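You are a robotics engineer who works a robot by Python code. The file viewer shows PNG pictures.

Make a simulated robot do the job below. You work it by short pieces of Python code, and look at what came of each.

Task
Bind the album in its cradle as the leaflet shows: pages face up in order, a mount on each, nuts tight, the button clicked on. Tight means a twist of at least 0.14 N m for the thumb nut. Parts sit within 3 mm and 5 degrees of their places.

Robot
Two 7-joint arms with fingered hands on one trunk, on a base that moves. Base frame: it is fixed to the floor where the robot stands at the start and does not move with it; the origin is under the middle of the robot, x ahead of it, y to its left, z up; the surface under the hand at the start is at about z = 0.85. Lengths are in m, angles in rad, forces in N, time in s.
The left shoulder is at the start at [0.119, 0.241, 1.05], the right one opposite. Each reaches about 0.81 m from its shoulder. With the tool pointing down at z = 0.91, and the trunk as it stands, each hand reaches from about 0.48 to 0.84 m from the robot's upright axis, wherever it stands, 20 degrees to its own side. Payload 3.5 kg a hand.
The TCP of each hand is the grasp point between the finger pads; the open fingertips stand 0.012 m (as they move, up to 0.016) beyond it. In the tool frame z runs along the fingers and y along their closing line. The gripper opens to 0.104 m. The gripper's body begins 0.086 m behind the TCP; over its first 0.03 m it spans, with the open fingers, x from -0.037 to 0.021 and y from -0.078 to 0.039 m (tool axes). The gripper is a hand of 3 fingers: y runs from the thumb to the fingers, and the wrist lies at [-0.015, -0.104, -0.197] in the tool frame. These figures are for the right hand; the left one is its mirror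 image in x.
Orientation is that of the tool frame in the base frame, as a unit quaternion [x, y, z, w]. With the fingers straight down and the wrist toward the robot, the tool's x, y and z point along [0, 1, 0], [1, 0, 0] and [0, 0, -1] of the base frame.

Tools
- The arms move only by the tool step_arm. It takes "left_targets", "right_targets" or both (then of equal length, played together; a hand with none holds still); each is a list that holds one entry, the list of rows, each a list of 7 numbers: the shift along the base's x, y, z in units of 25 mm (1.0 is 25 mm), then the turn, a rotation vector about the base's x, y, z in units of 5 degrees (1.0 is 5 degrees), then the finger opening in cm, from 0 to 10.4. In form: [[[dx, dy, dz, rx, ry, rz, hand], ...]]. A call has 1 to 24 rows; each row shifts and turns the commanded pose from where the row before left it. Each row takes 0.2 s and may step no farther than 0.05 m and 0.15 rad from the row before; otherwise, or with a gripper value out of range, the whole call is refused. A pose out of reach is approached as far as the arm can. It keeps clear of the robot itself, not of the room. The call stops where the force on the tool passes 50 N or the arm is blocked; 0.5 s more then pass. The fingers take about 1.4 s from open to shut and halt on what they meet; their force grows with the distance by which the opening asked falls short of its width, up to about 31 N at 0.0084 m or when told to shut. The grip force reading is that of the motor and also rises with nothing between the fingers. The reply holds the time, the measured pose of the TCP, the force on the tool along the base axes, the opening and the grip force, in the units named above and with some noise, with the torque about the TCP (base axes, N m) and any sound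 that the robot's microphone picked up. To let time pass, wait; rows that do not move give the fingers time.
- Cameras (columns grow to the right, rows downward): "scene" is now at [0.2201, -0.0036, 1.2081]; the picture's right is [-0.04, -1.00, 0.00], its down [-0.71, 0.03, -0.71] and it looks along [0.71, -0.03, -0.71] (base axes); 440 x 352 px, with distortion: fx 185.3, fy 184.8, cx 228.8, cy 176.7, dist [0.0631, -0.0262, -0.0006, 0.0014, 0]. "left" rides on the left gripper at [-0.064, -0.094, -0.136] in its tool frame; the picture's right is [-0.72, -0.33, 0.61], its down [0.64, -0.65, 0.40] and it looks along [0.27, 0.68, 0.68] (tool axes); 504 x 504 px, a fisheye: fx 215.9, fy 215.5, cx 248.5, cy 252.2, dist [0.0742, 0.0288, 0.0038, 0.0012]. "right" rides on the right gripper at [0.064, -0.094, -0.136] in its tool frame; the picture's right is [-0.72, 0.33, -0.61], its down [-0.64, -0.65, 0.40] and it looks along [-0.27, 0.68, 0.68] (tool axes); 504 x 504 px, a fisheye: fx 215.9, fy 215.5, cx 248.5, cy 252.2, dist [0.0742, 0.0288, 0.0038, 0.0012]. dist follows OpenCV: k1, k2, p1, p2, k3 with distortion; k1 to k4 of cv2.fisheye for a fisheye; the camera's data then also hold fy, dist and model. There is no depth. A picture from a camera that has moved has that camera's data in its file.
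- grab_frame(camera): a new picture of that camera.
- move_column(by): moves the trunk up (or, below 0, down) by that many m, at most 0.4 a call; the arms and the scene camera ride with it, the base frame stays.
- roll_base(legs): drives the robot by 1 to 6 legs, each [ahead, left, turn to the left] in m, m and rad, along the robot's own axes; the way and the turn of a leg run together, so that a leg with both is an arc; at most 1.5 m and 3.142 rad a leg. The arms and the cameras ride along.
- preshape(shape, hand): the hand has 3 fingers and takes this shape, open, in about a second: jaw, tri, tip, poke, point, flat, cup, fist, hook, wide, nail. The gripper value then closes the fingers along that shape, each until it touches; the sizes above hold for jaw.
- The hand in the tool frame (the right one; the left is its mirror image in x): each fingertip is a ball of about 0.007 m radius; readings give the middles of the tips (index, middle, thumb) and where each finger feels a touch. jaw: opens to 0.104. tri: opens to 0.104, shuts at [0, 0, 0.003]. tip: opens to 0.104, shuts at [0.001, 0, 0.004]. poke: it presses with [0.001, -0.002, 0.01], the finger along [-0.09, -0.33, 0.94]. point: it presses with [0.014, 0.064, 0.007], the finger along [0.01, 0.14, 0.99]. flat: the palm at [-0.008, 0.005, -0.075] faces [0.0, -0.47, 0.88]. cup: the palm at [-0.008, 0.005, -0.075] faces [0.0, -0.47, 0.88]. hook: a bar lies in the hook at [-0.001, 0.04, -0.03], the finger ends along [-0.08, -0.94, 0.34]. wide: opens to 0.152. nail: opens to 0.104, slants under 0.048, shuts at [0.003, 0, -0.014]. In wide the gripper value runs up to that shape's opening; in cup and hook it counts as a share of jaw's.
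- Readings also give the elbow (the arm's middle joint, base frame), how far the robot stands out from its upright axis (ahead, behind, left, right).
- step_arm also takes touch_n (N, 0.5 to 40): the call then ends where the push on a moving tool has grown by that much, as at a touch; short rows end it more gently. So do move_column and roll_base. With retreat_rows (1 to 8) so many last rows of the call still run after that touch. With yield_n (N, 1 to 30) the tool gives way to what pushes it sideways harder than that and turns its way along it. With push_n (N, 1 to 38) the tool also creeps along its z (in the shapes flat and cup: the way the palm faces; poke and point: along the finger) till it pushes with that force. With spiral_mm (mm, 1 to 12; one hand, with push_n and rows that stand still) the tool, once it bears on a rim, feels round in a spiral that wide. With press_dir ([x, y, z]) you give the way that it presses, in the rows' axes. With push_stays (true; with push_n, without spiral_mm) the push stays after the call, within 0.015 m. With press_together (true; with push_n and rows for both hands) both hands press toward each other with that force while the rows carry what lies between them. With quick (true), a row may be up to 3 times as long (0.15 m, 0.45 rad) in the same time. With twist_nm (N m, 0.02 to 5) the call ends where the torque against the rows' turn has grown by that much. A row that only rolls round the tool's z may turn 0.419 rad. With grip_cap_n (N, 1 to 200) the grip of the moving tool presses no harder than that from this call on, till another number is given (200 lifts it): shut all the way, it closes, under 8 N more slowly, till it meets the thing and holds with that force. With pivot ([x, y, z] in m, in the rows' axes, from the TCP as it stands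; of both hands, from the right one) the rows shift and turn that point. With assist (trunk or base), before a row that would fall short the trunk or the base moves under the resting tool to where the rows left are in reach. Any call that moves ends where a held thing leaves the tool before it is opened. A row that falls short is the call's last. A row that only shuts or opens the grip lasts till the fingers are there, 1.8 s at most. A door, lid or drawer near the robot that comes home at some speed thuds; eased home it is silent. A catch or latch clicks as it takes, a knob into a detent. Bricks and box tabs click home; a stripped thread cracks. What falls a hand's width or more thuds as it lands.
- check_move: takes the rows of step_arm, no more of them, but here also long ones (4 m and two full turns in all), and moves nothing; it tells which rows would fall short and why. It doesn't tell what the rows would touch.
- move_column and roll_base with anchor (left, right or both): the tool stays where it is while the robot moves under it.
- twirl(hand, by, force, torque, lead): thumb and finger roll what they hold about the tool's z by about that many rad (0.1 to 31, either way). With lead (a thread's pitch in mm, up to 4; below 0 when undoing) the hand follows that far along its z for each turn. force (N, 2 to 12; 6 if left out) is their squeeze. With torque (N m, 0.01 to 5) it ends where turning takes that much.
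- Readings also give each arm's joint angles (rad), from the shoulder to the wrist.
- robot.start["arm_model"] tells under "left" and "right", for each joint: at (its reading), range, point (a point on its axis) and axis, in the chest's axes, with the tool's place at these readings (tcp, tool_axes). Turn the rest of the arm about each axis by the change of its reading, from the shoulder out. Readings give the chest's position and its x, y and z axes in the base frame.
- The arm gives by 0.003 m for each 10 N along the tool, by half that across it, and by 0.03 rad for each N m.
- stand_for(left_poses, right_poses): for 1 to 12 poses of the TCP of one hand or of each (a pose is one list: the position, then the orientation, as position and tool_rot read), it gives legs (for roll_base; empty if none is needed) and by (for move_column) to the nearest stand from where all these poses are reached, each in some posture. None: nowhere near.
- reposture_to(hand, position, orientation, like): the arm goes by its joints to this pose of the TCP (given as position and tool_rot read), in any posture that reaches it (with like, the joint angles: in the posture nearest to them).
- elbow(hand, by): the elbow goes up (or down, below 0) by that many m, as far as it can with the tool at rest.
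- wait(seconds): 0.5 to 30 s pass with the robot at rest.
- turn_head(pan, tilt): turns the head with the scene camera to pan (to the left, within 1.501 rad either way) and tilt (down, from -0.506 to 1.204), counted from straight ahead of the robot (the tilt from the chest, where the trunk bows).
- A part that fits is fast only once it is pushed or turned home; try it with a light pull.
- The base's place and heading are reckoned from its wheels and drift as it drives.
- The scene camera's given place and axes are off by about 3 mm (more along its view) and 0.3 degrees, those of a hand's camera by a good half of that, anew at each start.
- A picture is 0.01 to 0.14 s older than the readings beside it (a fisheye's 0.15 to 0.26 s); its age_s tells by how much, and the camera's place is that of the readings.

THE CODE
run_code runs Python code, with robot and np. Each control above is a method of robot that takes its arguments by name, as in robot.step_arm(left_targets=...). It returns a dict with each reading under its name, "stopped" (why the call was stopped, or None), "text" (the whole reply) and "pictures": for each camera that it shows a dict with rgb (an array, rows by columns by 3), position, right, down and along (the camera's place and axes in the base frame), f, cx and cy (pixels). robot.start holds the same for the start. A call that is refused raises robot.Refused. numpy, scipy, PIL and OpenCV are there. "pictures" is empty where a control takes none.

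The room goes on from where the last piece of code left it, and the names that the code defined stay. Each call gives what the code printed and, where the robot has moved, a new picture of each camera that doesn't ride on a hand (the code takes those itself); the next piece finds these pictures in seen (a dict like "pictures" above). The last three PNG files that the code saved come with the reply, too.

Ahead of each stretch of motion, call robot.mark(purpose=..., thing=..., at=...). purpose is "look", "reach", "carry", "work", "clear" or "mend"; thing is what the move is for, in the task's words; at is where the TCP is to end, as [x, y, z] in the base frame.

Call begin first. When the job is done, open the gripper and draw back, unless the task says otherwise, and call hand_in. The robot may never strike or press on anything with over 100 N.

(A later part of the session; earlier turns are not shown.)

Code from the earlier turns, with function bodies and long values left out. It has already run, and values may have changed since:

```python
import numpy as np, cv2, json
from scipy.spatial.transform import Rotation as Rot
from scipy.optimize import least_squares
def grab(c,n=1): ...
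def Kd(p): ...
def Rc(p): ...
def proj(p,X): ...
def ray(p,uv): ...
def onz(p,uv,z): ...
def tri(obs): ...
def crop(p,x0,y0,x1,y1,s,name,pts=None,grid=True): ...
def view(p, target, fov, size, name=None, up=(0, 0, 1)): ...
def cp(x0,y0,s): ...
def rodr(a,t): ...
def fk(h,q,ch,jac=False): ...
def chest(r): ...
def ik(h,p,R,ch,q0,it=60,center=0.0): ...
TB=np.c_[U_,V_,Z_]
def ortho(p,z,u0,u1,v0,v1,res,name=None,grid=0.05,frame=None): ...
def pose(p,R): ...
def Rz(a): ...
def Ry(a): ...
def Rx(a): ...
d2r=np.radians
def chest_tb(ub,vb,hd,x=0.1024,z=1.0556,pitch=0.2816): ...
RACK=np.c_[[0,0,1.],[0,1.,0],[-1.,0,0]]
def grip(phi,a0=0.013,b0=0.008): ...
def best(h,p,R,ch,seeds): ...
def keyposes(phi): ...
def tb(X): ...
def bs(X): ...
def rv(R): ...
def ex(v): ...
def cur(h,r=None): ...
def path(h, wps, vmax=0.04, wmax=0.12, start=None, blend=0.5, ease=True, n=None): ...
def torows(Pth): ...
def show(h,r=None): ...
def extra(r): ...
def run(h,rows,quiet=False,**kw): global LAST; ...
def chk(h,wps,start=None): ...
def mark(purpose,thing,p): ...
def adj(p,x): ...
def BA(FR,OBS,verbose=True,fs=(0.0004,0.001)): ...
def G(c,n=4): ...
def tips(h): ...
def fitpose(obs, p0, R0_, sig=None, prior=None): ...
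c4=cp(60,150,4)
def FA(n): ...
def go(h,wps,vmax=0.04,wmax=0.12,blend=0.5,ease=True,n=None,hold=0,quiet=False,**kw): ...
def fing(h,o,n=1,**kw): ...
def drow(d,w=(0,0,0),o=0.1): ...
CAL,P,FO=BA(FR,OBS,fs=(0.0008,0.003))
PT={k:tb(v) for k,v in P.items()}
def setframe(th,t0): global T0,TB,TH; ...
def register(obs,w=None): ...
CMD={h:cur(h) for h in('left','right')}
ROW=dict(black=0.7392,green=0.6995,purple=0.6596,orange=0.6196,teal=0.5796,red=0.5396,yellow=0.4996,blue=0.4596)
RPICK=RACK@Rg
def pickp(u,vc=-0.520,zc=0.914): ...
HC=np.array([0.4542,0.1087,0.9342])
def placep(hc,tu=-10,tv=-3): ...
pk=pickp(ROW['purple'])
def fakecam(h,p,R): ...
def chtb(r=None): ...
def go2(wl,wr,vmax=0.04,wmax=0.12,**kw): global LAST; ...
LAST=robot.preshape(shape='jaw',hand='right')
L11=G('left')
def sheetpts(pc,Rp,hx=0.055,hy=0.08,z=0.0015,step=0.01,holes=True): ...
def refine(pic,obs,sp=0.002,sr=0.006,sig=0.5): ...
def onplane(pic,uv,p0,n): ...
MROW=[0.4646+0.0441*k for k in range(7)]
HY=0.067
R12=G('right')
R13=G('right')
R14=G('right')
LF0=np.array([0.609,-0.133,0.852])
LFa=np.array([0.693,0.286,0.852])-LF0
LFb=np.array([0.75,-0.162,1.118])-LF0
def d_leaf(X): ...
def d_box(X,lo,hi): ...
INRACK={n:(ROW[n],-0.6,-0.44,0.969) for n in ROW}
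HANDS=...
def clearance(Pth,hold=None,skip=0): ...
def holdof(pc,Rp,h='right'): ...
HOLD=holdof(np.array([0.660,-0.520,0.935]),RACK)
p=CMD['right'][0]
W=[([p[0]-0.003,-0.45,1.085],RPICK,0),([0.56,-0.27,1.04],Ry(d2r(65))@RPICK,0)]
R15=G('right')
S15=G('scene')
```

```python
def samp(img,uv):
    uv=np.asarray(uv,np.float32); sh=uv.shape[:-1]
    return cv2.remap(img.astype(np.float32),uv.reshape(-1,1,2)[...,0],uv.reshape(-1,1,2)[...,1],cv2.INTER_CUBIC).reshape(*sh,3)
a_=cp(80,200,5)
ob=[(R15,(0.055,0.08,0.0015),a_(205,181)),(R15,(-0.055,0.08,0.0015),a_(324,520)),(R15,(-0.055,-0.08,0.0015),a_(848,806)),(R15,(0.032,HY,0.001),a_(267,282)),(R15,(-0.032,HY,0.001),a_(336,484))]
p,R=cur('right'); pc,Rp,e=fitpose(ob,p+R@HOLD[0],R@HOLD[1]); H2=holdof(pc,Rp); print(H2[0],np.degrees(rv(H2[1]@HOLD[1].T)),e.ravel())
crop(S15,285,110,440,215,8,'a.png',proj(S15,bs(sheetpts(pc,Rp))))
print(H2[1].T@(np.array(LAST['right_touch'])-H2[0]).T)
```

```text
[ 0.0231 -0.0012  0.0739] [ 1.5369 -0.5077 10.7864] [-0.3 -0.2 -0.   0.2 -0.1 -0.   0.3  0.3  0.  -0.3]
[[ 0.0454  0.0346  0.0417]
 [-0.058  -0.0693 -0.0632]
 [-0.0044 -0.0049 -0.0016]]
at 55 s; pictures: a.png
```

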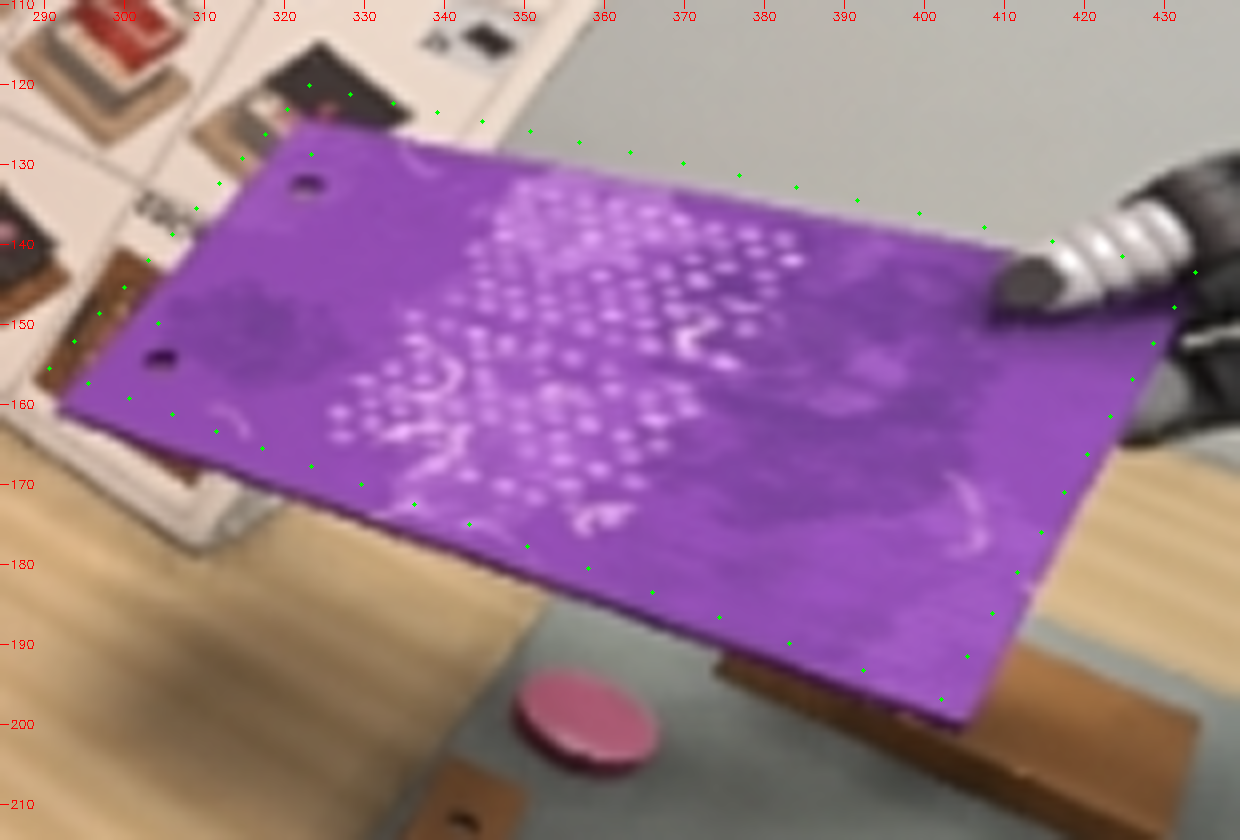

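```python
HOLD=(H2[0]+[0,0.003,0],H2[1])
def tcp_for(hc,tu,tv,yaw=0,hold=None):
    hold=hold or HOLD; Rp=Rz(d2r(yaw))@Rx(d2r(tu))@Ry(d2r(tv)); pc=np.array(hc)-Rp@[0,HY,0]
    R=Rp@hold[1].T; return pc-R@hold[0],R
p1,R1_=tcp_for(HC+[0,-0.02,0.022],-10,-2)
W=[(p1+[0.01,-0.07,0.025],ex(0.15*rv(CMD['right'][1]@R1_.T))@R1_,0),(p1,R1_,0)]
print(p1,clearance(path('right',W,start=(*CMD['right'],0)),HOLD))
r=chk('right',W+[(*tcp_for(HC+[0,0,0.005],-10,-2),0),(*tcp_for(HC+[0,0,-0.035],-10,-2),0)])
if r['text'].startswith('every'):
    go('right',W,vmax=0.03,wmax=0.09); print(LAST['right_fingertips'],tb(LAST['right_elbow']))
    R16=G('right'); L16=G('left'); p,R=cur('right'); X=bs(sheetpts(p+R@HOLD[0],R@HOLD[1]))
    crop(R16,80,200,340,440,4,'a.png',proj(R16,X)); crop(L16,300,150,504,400,5,'b.png',proj(L16,X));
```

```text
[ 0.4955 -0.0416  0.9798] {'hand-leaf': (0.061, 8), 'hand-rack': (0.115, 0), 'hand-table': (0.049, 8), 'sheet-leaf': (0.109, 0), 'sheet-rack': (0.161, 0), 'sheet-table': (0.066, 8)}
every row is in reach
right fingertips at the last pose, as now bent (base frame): [[0.482, 0.101, 0.918], [0.474, 0.088, 0.92], [0.479, 0.098, 0.93]]
  > right_touch: [[0.0059, 0.0022, 0.0024], [-0.0112, -0.0009, 0.0021], [0.0007, -0.0022, 0.0005]]
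  > right joints allow a turn about the tool's z of: [0.349, -2.967]
right t 57.7 p [ 0.4956 -0.0409  0.9801] F [ 0.5 -0.1 -0.1] M [-0.01  0.01 -0.02] open 0.0039 gf 31.1 q [1.941, 0.267, -1.492, 1.068, 2.279, -1.337, 1.902] stop None
   err mm [0.0538 0.7314 0.2901] deg [ 0.3277 -0.1882  0.0952]
[[0.0068, 0.0064, 0.0026], [-0.0115, 0.0032, 0.0017], [0.0008, -0.0062, 0.0008]] [ 0.5127 -0.4295  1.0791]
at 58 s; pictures: scene, a.png, b.png
```

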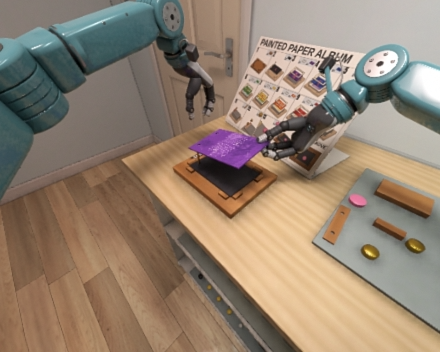

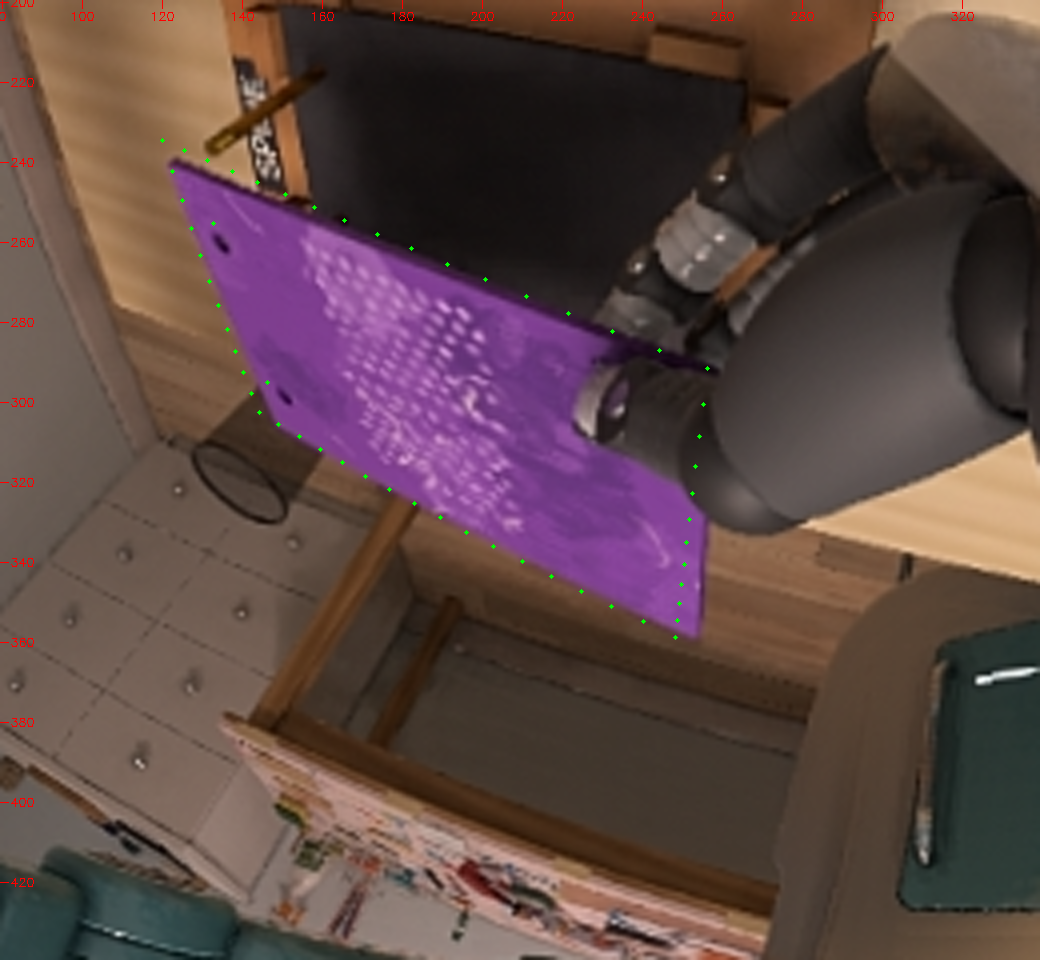

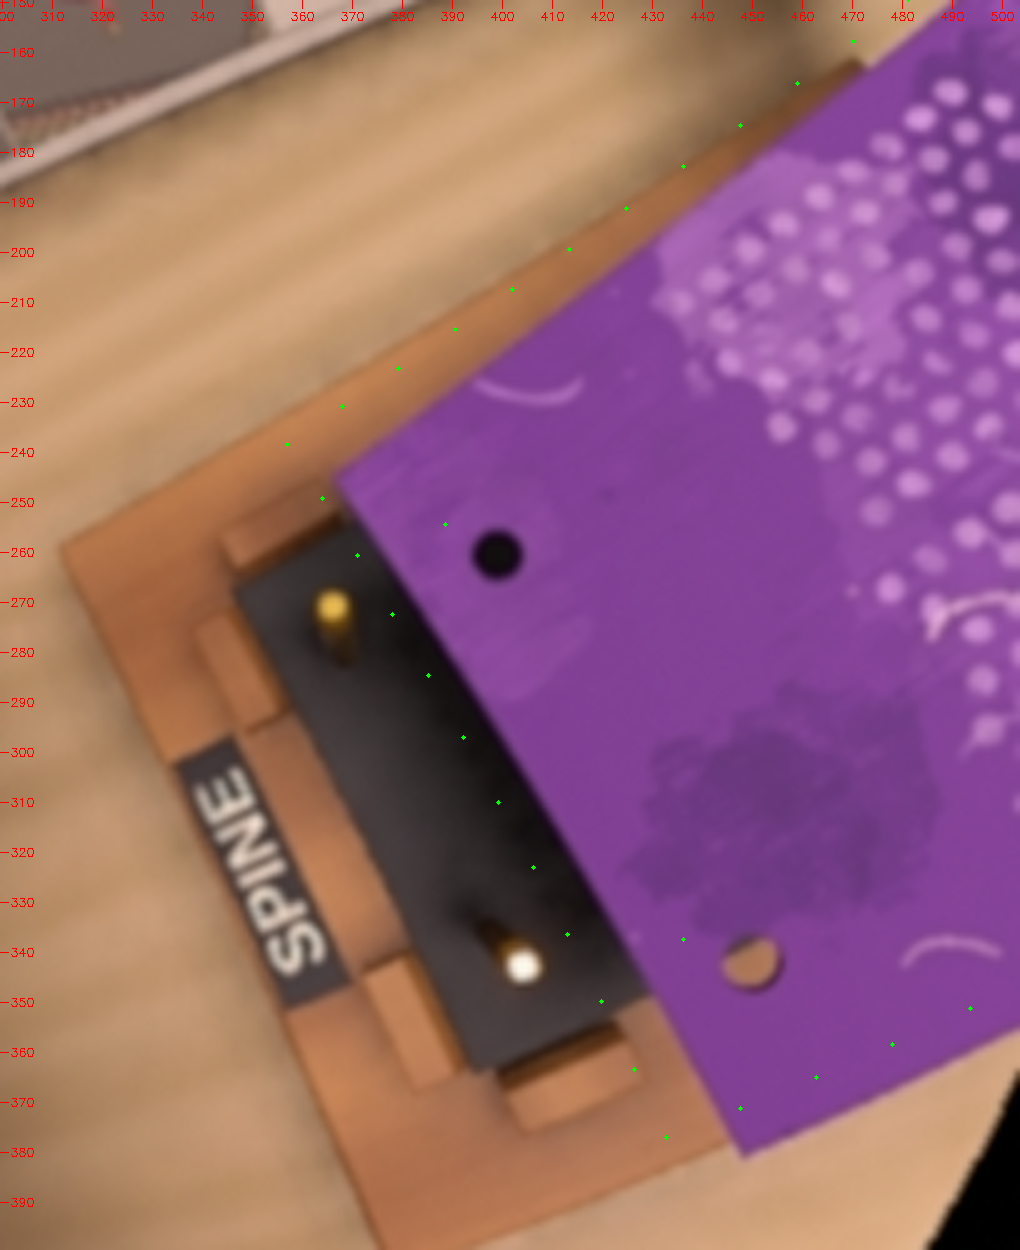

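```python
a_=cp(300,220,7); f_=cp(0,0,2)
ob=[(PT['pf_top9'],a_(459,357)),(PT['pn_top9'],a_(724,860)),(PT['pf_top9'],a_(459,357)),(PT['pn_top9'],a_(724,860)),(PT['cov_fl9'],a_(320,338)),(PT['cov_nl9'],a_(656,1011)),(PT['cr_fl'],a_(76,276)),(PT['pf_base9'],a_(475,430)),(PT['pn_base9'],a_(676,809)),(PT['cr_fr'],f_(941,323)),(PT['cr_nl'],f_(756,808)),(PT['cov_fr9'],f_(946,388))]
LQ,e=refine(L11,ob); print(e.tolist(),(tb(LQ['position'])-tb(L11['position']))*1000,np.degrees(TB.T@rv(Rc(LQ).T@Rc(L11))))
TIPS=onplane(LQ,[a_(459,357),a_(724,860)],[0,0,0.9342],[0,0,1]); print(TIPS); HC=TIPS.mean(0); HYAW=np.degrees(np.arctan2(*(TIPS[0]-TIPS[1])[[1,0]]))
def shift(a,b,box):
    x0,y0,x1,y1=box; g=lambda im: im['rgbf'].mean(2).astype(np.float32)
    A=g(a)[y0:y1,x0:x1]; B=g(b); M=np.array([[1,0,x0],[0,1,y0]],np.float32)
    cc,M=cv2.findTransformECC(A,B,M,cv2.MOTION_TRANSLATION,(3,100,1e-6),None,1); return np.array([M[0,2]-x0,M[1,2]-y0]),cc
def leftpic(n=4):
    L=G('left',n); d,cc=shift(L11,L,(331,300,362,353))
    Q=dict(LQ); Q['rgb']=L['rgb']; Q['rgbf']=L['rgbf']; Q['cx']=LQ['cx']+d[0]; Q['cy']=LQ['cy']+d[1]; Q['sh']=(np.round(d,2),round(cc,3)); return Q
def edges(pic,pc,Rp,hx,hy,ht,sides,rng,ymin=-0.045):
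    out=[]; H,W=pic['rgb'].shape[:2]
    for s in sides:
        if s=='spine': m=np.array([[x,hy,ht] for x in np.linspace(-hx+.005,hx-.005,26)]); n=np.array([0,1.,0])
        if s=='fore': m=np.array([[x,-hy,ht] for x in np.linspace(-hx+.005,0.0,12)]); n=np.array([0,-1.,0])
        if s=='top': m=np.array([[hx,y,ht] for y in np.arange(ymin,hy-.004,.004)]); n=np.array([1.,0,0])
        if s=='bot': m=np.array([[-hx,y,ht] for y in np.arange(-hy+.005,hy-.004,.004)]); n=np.array([-1.,0,0])
        t=np.cross([0,0,1.],n); F=lambda M: proj(pic,bs(pc+M@Rp.T))
        uv=F(m); T=F(m+t*1e-3)-uv; T/=np.linalg.norm(T,axis=1)[:,None]; N=np.c_[-T[:,1],T[:,0]]; N*=np.sign(((F(m+n*1e-3)-uv)*N).sum(1))[:,None]
        ok=(uv[:,0]>5)&(uv[:,0]<W-6)&(uv[:,1]>5)&(uv[:,1]<H-6)
        if pic['model']=='fisheye': ok&=np.hypot(uv[:,0]-248.5,uv[:,1]-252.2)<268
        if not ok.any(): continue
        m,uv,T,N=m[ok],uv[ok],T[ok],N[ok]; d=np.arange(-rng-1.5,rng+1.51,.25)
        pr=np.mean([samp(pic['rgbf'],uv[:,None]+d[None,:,None]*N[:,None]+k*T[:,None]) for k in(-1,0,1)],axis=0)
        gr=np.linalg.norm(pr[:,4:]-pr[:,:-4],axis=2); dd=d[2:-2]
        for i in range(len(m)):
            w=gr[i]*np.exp(-.5*(dd/(rng*1.2))**2); j=int(np.argmax(w[1:-1]))+1
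            while 0<j<len(dd)-1 and max(gr[i,j-1],gr[i,j+1])>gr[i,j]: j+=1 if gr[i,j+1]>gr[i,j-1] else -1
            if j in(0,len(dd)-1) or gr[i,j]<5: continue
            a,b,c=gr[i,j-1:j+2]; x=dd[j]+.25*.5*(a-c)/(a-2*b+c-1e-9)
            out.append((m[i],uv[i]+x*N[i],N[i]))
    return out
def fitsheet(pic,pc,Rp,gp=None,dims=(0.055,0.08,0.0015),rngs=(12,8,4,2,1.5),sides=('spine','top','bot'),gs=0.0015,verbose=True):
    Rp0=Rp.copy()
    for rng in rngs:
        E=edges(pic,pc,Rp,*dims,sides,rng); M=np.array([e[0] for e in E]); uv=np.array([e[1] for e in E]); N=np.array([e[2] for e in E])
        def res(x):
            R=ex(x[3:])@Rp; r=((proj(pic,bs(pc+x[:3]+M@R.T))-uv)*N).sum(1)/0.3
            pr=[rv(R@Rp0.T)/0.15]
            if gp is not None: pr.append([((gp-pc-x[:3])@R[:,2])/gs])
            return np.concatenate([r]+pr)
        s=least_squares(res,np.zeros(6),x_scale=1e-3,loss='cauchy',f_scale=max(1,rng/2)); pc=pc+s.x[:3]; Rp=ex(s.x[3:])@Rp
    r=s.fun[:len(M)]*0.3
    if verbose: print('fit n',len(M),'inl',(np.abs(r)<.5).sum(),'med',round(np.median(np.abs(r)),2),'gp',None if gp is None else np.round(Rp.T@(gp-pc)*1000,1))
    return pc,Rp
def gpoint():
    p,R=cur('right'); T=[t for t in LAST.get('right_touch',[]) if isinstance(t,list)]
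    return p+R@np.array([0,0,0.002])
def tilt(Rp):
    z,x,y=Rot.from_matrix(Rp).as_euler('ZXY',degrees=True); return np.round([x,y,z],2)
L16=leftpic(); print(L16['sh'])
p,R=cur('right'); pc,Rp=fitsheet(L16,p+R@HOLD[0]+[-0.006,-0.005,0],R@HOLD[1],gpoint())
print('hole mid - tips',(pc+Rp@[0,HY,0]-HC)*1000,'tilt u,v,yaw',tilt(Rp),HYAW)
b_=cp(300,150,5); print('holes in sheet',(onplane(L16,[b_(497,554),b_(753,963)],pc+Rp[:,2]*0.0015,Rp[:,2])-pc)@Rp,(onplane(L16,[b_(472,554),b_(523,554)],pc+Rp[:,2]*0.0015,Rp[:,2])-pc)@Rp)
H2=holdof(pc,Rp); print(H2[0],np.degrees(rv(H2[1]@HOLD[1].T)))
X=bs(sheetpts(pc,Rp)); crop(R16,80,200,340,440,4,'a.png',proj(R16,X)); crop(L16,300,150,504,400,5,'b.png',proj(L16,np.vstack([X,bs(TIPS)])));
```

```text
[[0.2, 0.2], [-0.1, -0.3], [0.2, 0.2], [-0.1, -0.3], [0.4, 0.0], [0.0, 0.1], [0.0, 0.1], [0.2, -0.4], [0.0, 0.9], [0.2, -0.2], [-0.9, 0.3], [-2.8, -0.4]] [-1.8054 -0.2441  0.8616] [-0.1109  0.2383  0.001 ]
[[0.4865 0.1086 0.9342]
 [0.4223 0.1087 0.9342]]
(array([0.81, 0.08], dtype=float32), 0.992)
fit n 61 inl 61 med 0.1 gp [ 44.4 -61.   -0.2]
hole mid - tips [-10.1634 -24.3211  22.9435] tilt u,v,yaw [-8.61 -4.79  2.54] -0.056094142635832664
holes in sheet [[ 0.0323  0.0669  0.0015]
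 [-0.0317  0.0668  0.0015]] [[0.0342 0.0698 0.0015]
 [0.0303 0.064  0.0015]]
[0.0145 0.002  0.076 ] [-1.0313 -2.5535 -2.9162]
at 58 s; pictures: a.png, b.png
```

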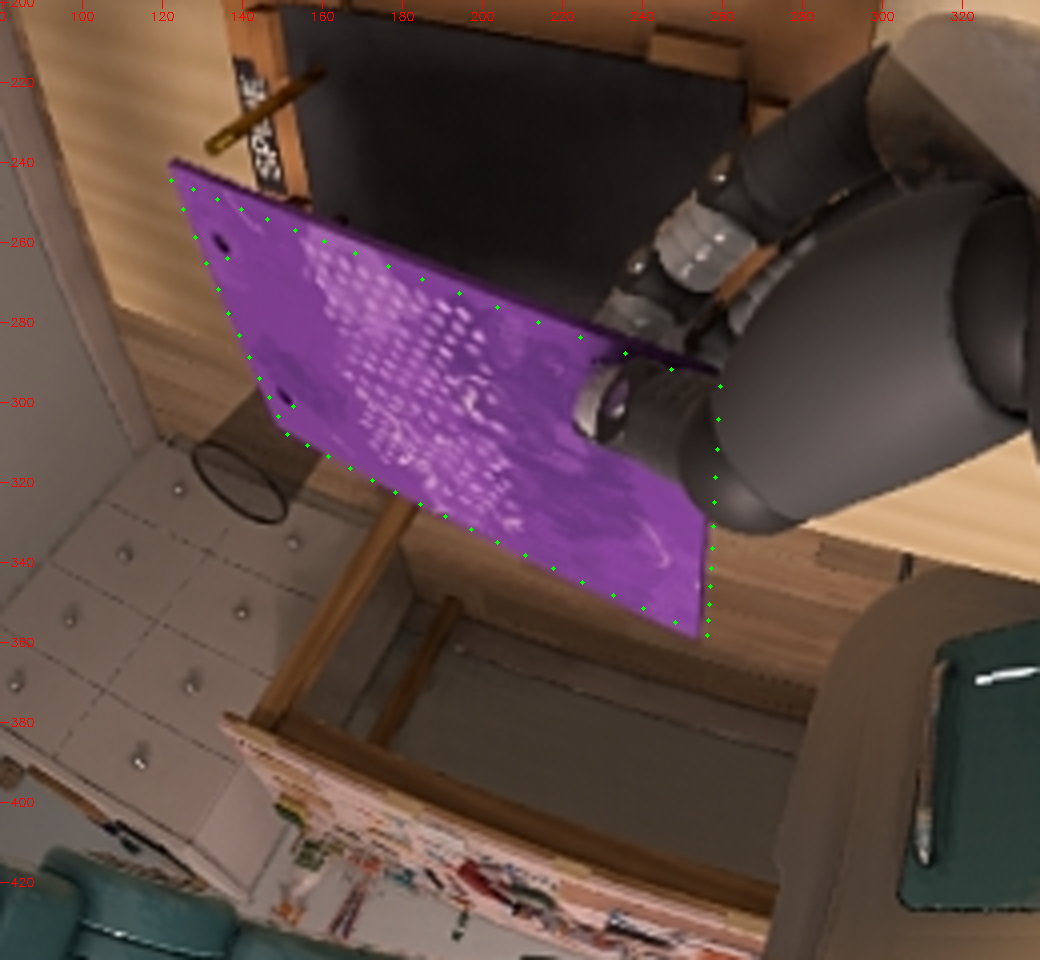

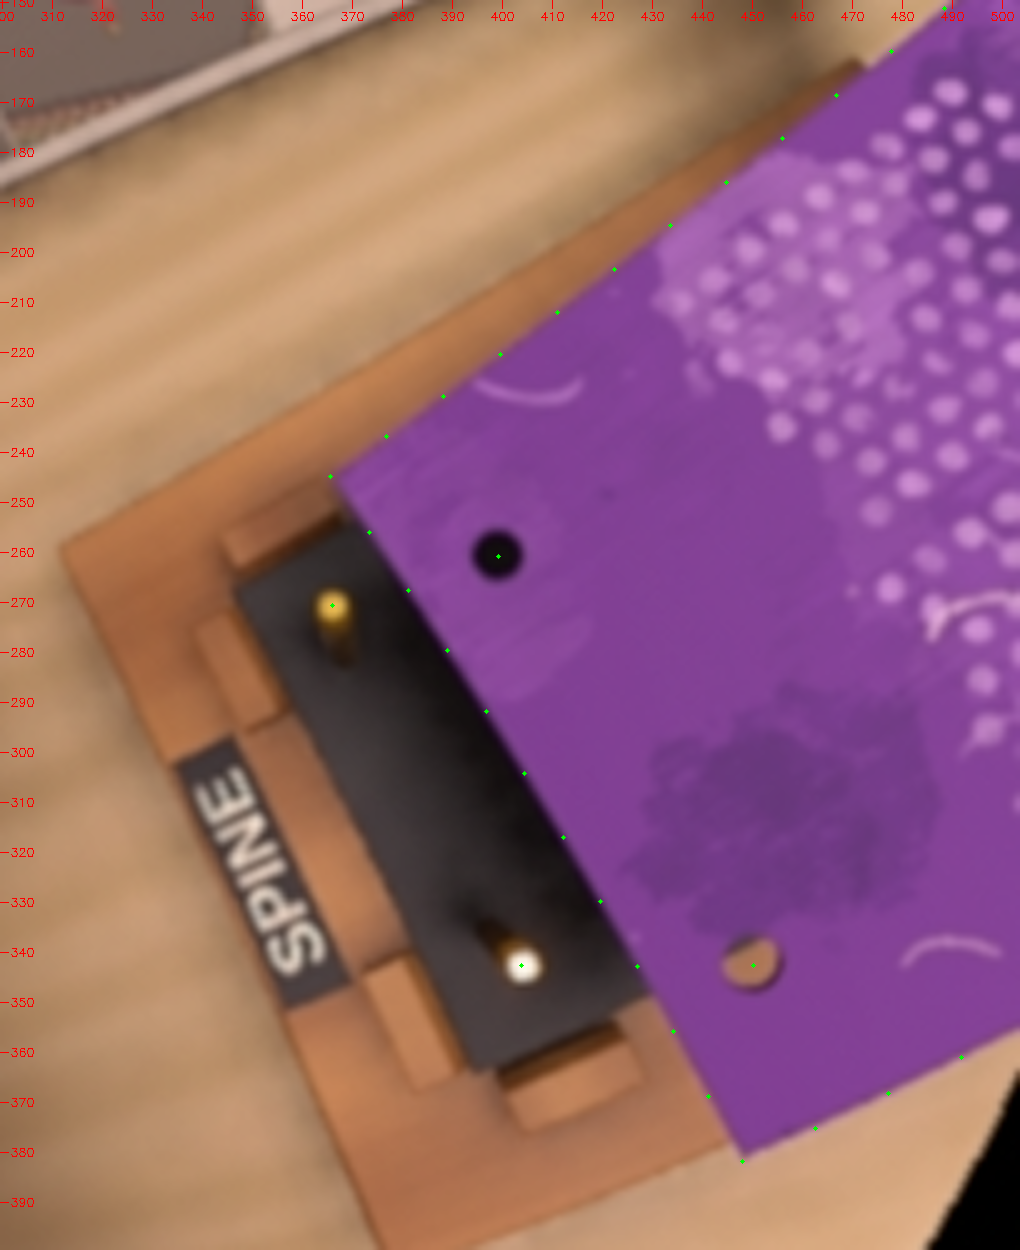

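```python
Q=FA('R2'); print('post width',np.linalg.norm(np.diff(ray(Q,[c4(448,460),c4(480,493)]),axis=0))*np.linalg.norm(Q['position']-(P['pn_top']+P['pn_base'])/2))
HOLD=H2
def delta_to(pc,Rp,hc,tu,tv):
    # commanded pose that brings the measured sheet to the wanted pose
    p,R=cur('right'); hold=(R.T@(pc-p),R.T@Rp); p1,R1=tcp_for(hc,tu,tv,HYAW,hold); return p1,R1
p1,R1_=delta_to(pc,Rp,HC+[0,0,0.006],-6.5,-1.5)
print(p1,clearance([(p1-[0,0,0.03],R1_,0)],HOLD))
go('right',[(p1,R1_,0)],vmax=0.012,wmax=0.04)
def look(dims=(0.055,0.08,0.0015),rngs=(8,4,2,1.5),save='b.png',off=(0,0,0)):
    global HOLD,LL
    LL=leftpic(); p,R=cur('right'); pc,Rp=fitsheet(LL,p+R@HOLD[0]+off,R@HOLD[1],gpoint(),dims=dims,rngs=rngs)
    HOLD=holdof(pc,Rp); hh=pc+np.array([[0.032,HY,0],[-0.032,HY,0]])@Rp.T
    print('shift',LL['sh'],'holes-tips mm',np.round((hh-TIPS)*1000,2).tolist(),'tilt',tilt(Rp))
    if save: crop(LL,310,210,470,400,6,save,proj(LL,bs(np.vstack([sheetpts(pc,Rp,*dims,holes=False),TIPS]))))
    return pc,Rp
pc,Rp=look()
```

```text
post width 0.006043148430496394
[ 0.5001 -0.0198  0.9558] {'hand-leaf': (0.026, 0), 'hand-rack': (0.233, 0), 'hand-table': (-0.008, 0), 'sheet-leaf': (0.137, 0), 'sheet-rack': (0.401, 0), 'sheet-table': (0.021, 0)}
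  > right_touch: [[0.0071, 0.0021, 0.0013], [-0.0124, -0.0005, 0.0039], [-0.0002, -0.0021, 0.0012]]
  > right joints allow a turn about the tool's z of: [0.349, -2.793]
right t 59.2 p [ 0.4995 -0.0202  0.9591] F [-0.3  0.4 -0.6] M [-0.04 -0.03 -0.02] open 0.0039 gf 31.0 q [1.869, 0.23, -1.478, 1.011, 2.276, -1.269, 1.885] stop None
   err mm [-0.6044 -0.3169  3.2671] deg [ 0.1658 -0.2317  0.0318]
fit n 74 inl 74 med 0.08 gp [ 44.1 -62.5  -0.3]
shift (array([0.78, 0.21], dtype=float32), 0.935) holes-tips mm [[0.26, 1.18, 8.76], [0.48, 1.18, 5.91]] tilt [-6.96 -2.58 -0.37]
at 59 s; pictures: scene, b.png
```

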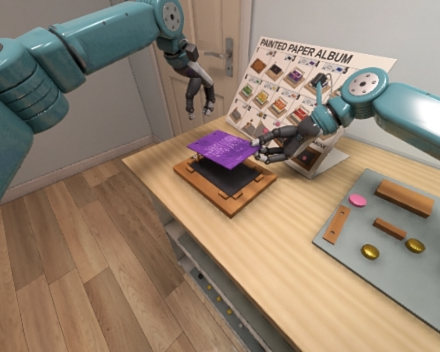

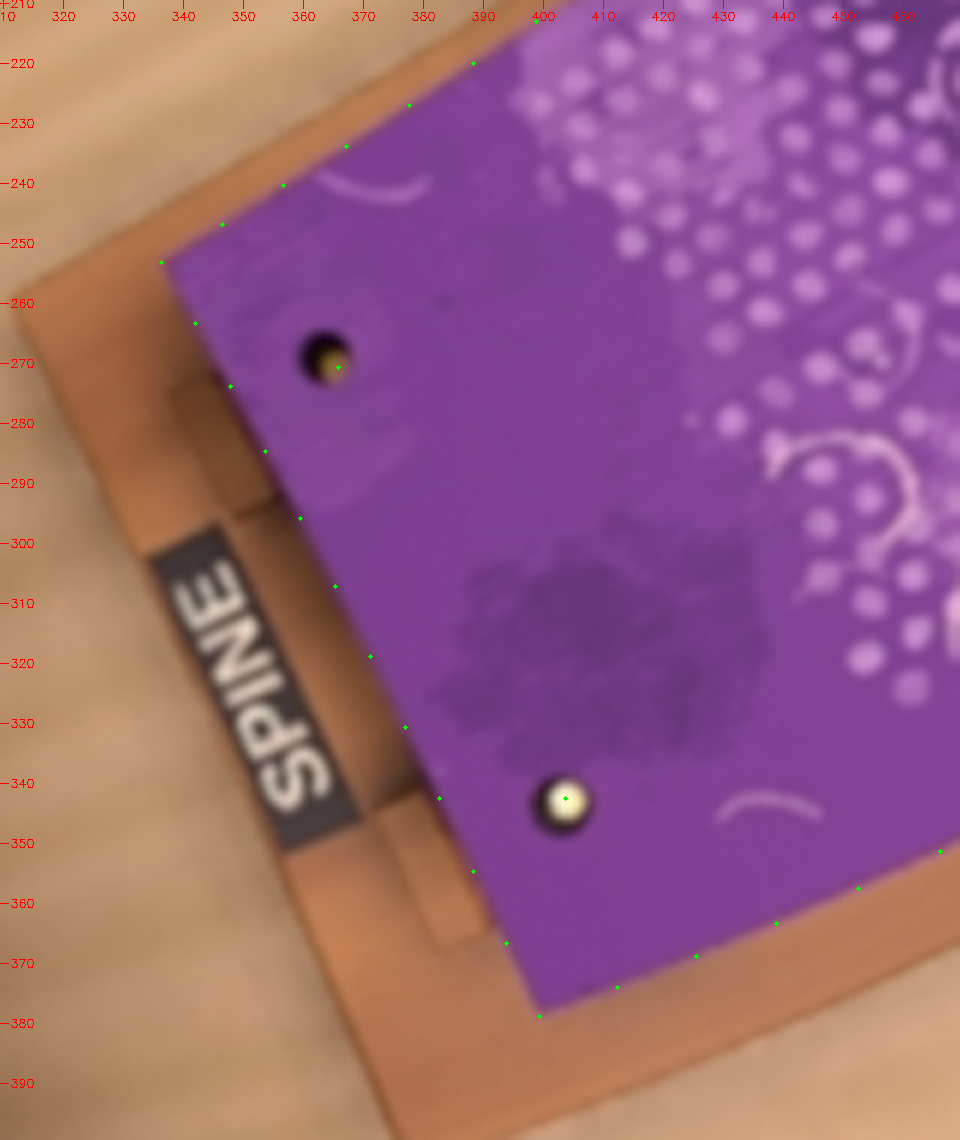

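```python
mark('work','purple page',CMD['right'][0]-[0,0,0.03])
def nudge(pc,Rp,dz,first=0.003,vmax=0.004,**kw):
    hm=pc+Rp@[0,HY,0]; d=HC-hm; d[2]=0; dy=d2r(HYAW-tilt(Rp)[2]); p,R=CMD['right']; Rr=Rz(dy)
    p1=hm+Rr@(p-hm)+d; R1=Rr@R
    return go('right',[(p1-[0,0,first],R1,0),(p1-[0,0,dz],R1,0)],vmax=vmax,wmax=0.03,blend=0.2,**kw)
nudge(pc,Rp,0.012)
pc,Rp=look()
```

```text
> right_touch: [[0.0043, 0.0011, 0.0006], [-0.0113, -0.0012, 0.0033], [-0.0011, -0.0021, 0.001]]
  > right joints allow a turn about the tool's z of: [0.349, -2.793]
right t 60.5 p [ 0.5003 -0.0201  0.9445] F [-0.5 -0.4  0.2] M [-0.03  0.01  0.01] open 0.0039 gf 31.2 q [1.845, 0.232, -1.482, 1.016, 2.264, -1.255, 1.871] stop None
   err mm [-0.1207  0.6213  0.6671] deg [ 0.1343 -0.4138 -0.2419]
fit n 75 inl 75 med 0.09 gp [ 45.  -60.8  -3. ]
shift (array([0.76, 0.21], dtype=float32), 0.962) holes-tips mm [[-0.07, -0.46, -5.22], [0.14, -0.52, -7.73]] tilt [-8.01 -2.27 -0.32]
at 61 s; pictures: scene, b.png
```

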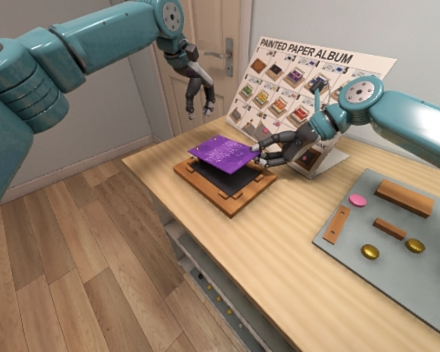

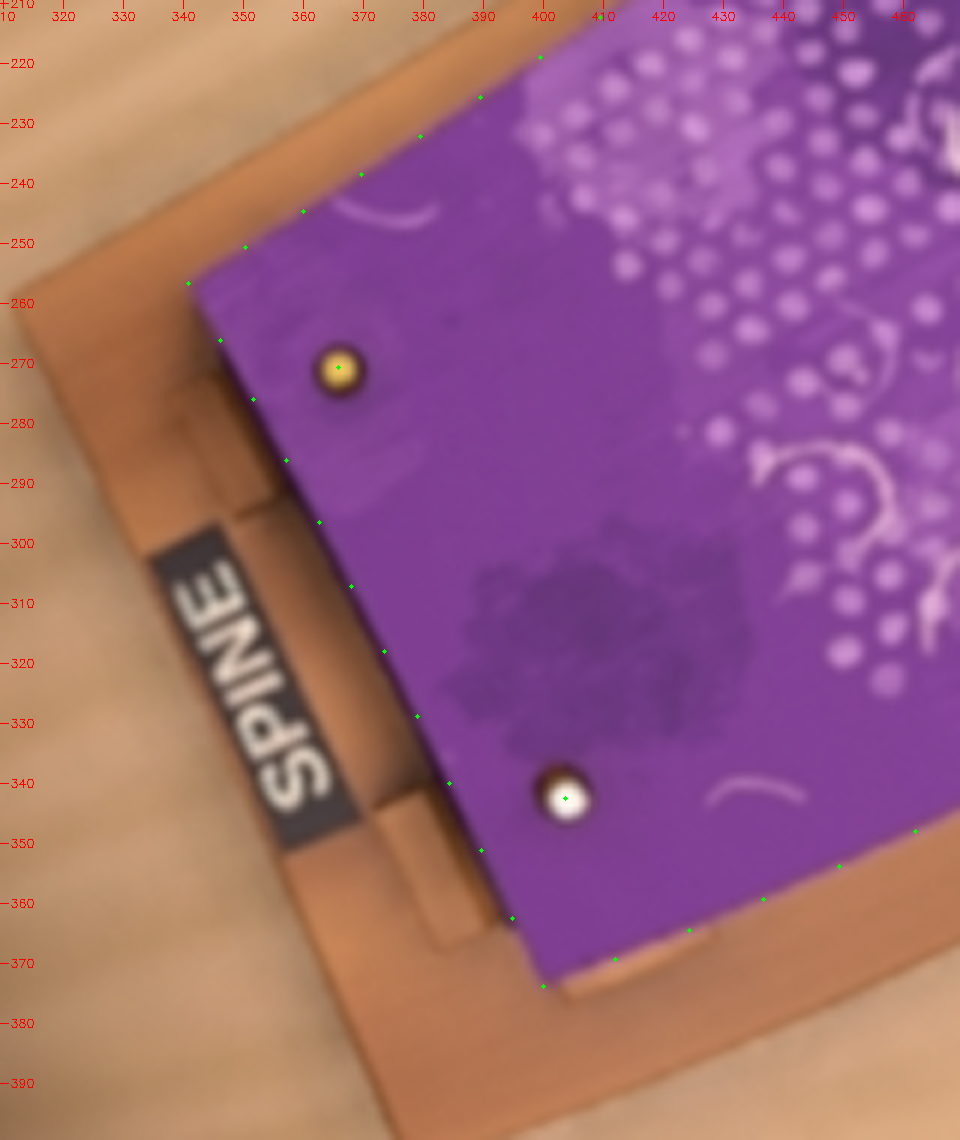

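```python
go('right',[(CMD['right'][0]+[0,0.0003,-0.014],None,0)],vmax=0.006)
pc,Rp=look()
S17=G('scene'); p,R=cur('right'); crop(S17,170,100,350,220,8,'a.png',proj(S17,bs(p+HANDS[:,:3]@R.T))); print(p+HANDS[:,:3]@R.T)
```

```text
> right_touch: [[0.0046, 0.0019, 0.0009], [-0.0107, -0.0017, 0.0031], [-0.0008, -0.0013, 0.0006]]
  > right joints allow a turn about the tool's z of: [0.349, -2.618]
right t 61.8 p [ 0.4999 -0.0197  0.9307] F [-0.1 -0.1 -0.4] M [-0.05 -0.02 -0.02] open 0.0039 gf 31.5 q [1.819, 0.227, -1.482, 1.004, 2.253, -1.251, 1.845] stop None
   err mm [-0.5368  0.7299  0.8671] deg [ 0.0994 -0.4131  0.3407]
fit n 77 inl 76 med 0.07 gp [ 44.7 -60.9  -1.2]
shift (array([0.78, 0.25], dtype=float32), 0.969) holes-tips mm [[-0.99, -0.16, -20.35], [-0.8, -0.57, -22.21]] tilt [-7.85 -1.68  0.08]
[[ 0.5019 -0.0127  0.9228]
 [ 0.4907 -0.0253  0.9215]
 [ 0.4966 -0.0177  0.9393]
 [ 0.5362 -0.0373  0.8951]
 [ 0.5223 -0.053   0.8934]
 [ 0.5623 -0.0732  0.9138]
 [ 0.5245 -0.0461  0.9743]
 [ 0.569  -0.1002  0.9854]
 [ 0.6404 -0.0634  1.0527]
 [ 0.6226 -0.1614  1.0521]]
at 62 s; pictures: scene, b.png, a.png
```

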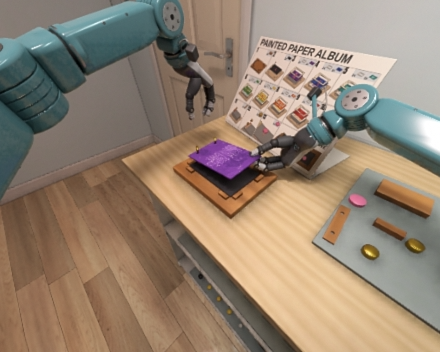

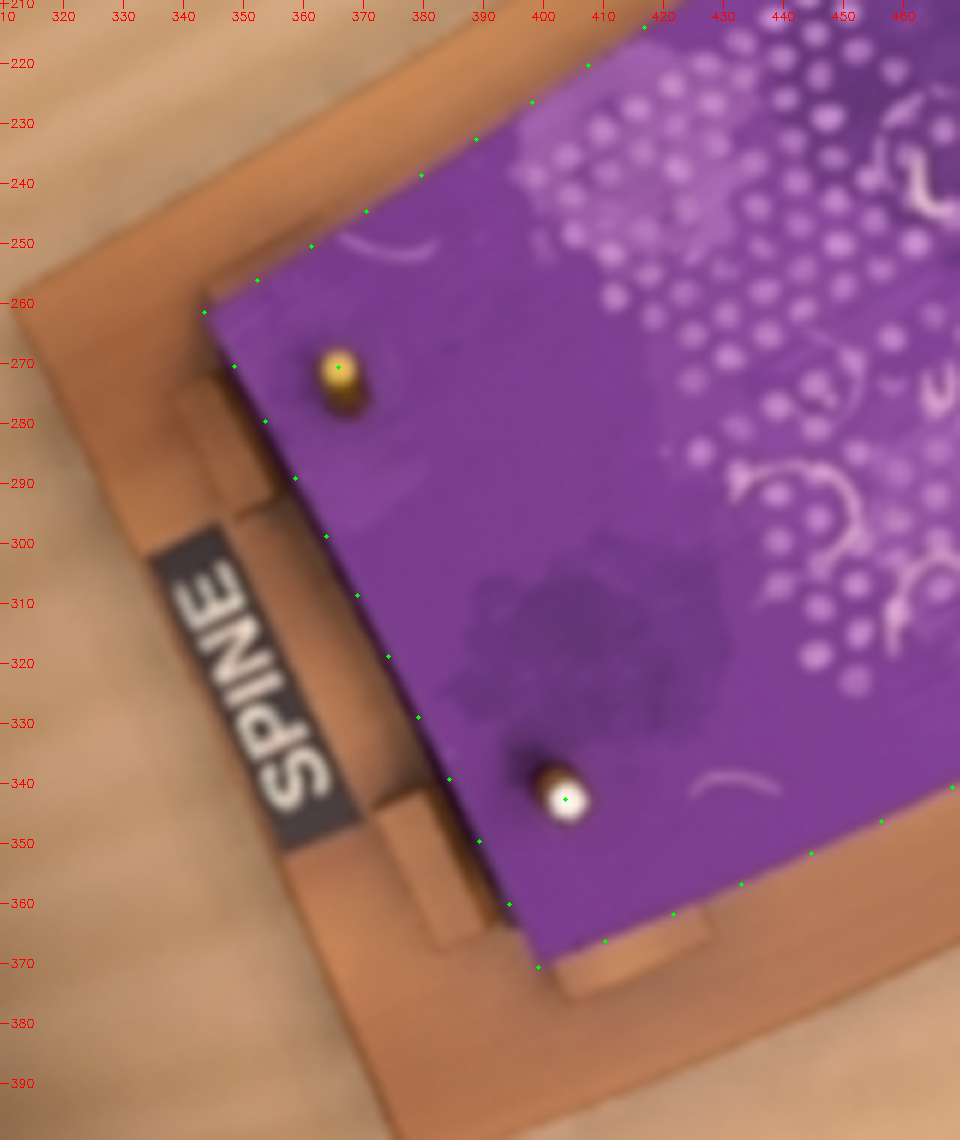

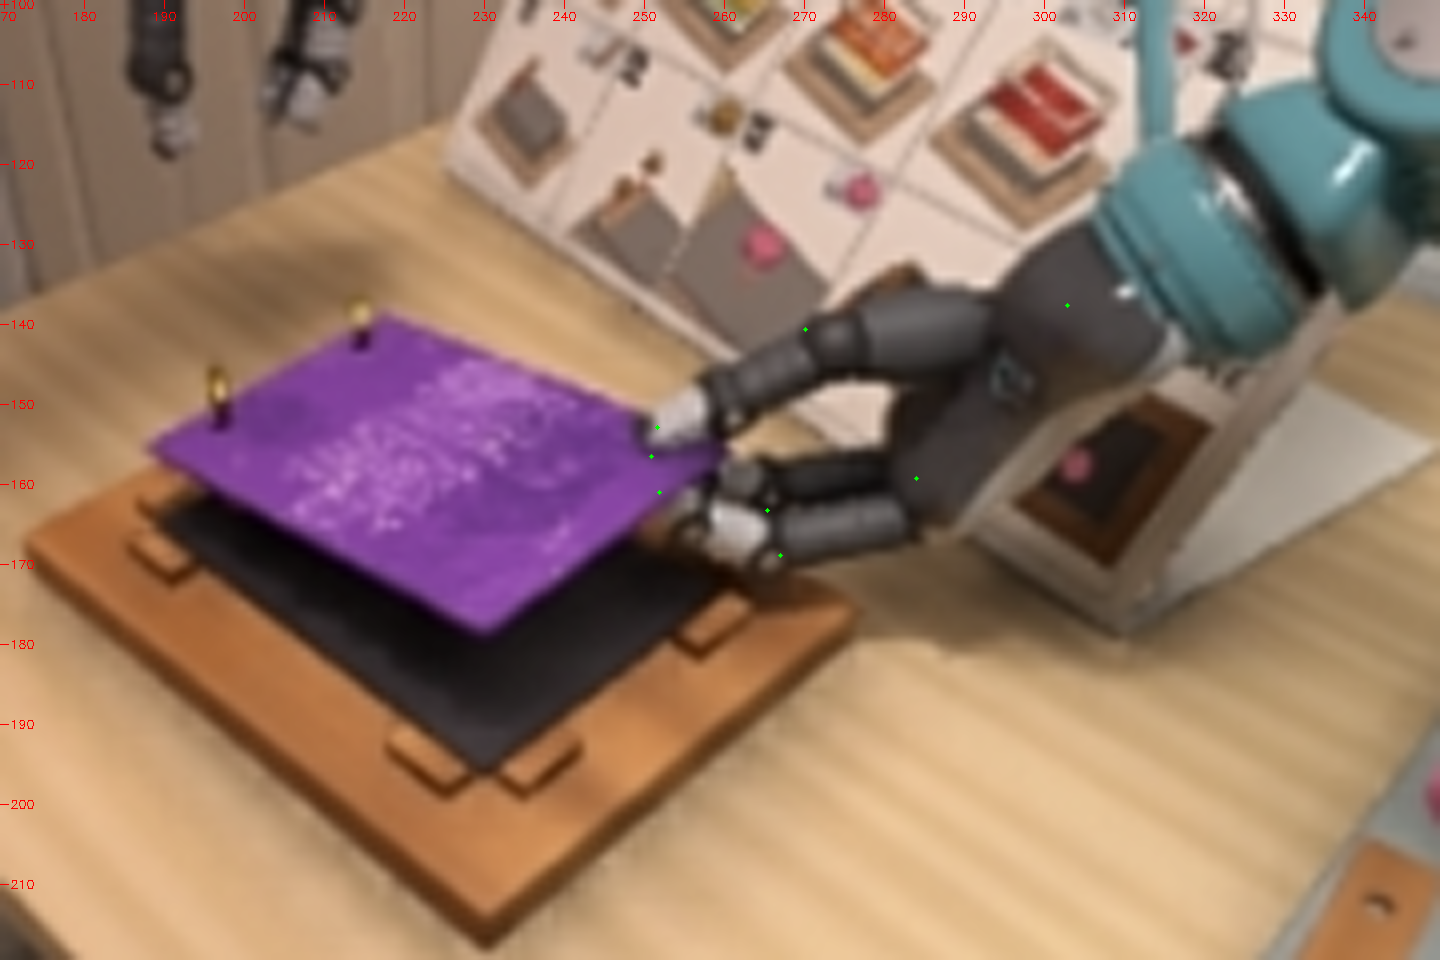

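```python
mark('clear','purple page',CMD['right'][0]+[0.003,-0.04,0.004])
fing('right',0.013,2)
S17=G('scene'); crop(S17,170,100,350,220,8,'a.png'); pc,Rp=look(off=(0,0,-0.008),rngs=(12,8,4,2,1.5))
```

```text
> left_mean force: [0.11, 0.1, -0.05]
  > right_mean force: [0.07, -0.03, -0.17]
  > right joints allow a turn about the tool's z of: [0.349, -2.618]
right t 63.1 p [ 0.4998 -0.0197  0.9309] F [-0.6 -0.2 -0.1] M [-0.01  0.02 -0.02] open 0.0128 gf 0.1 q [1.819, 0.227, -1.482, 1.004, 2.255, -1.251, 1.845] stop None
fit n 79 inl 75 med 0.09 gp [ 47.2 -61.4   0.3]
shift (array([0.75, 0.21], dtype=float32), 0.982) holes-tips mm [[-0.78, -0.81, -28.69], [0.27, -1.6, -39.29]] tilt [-10.07  -9.68  -1.04]
at 63 s; pictures: scene, a.png, b.png
```

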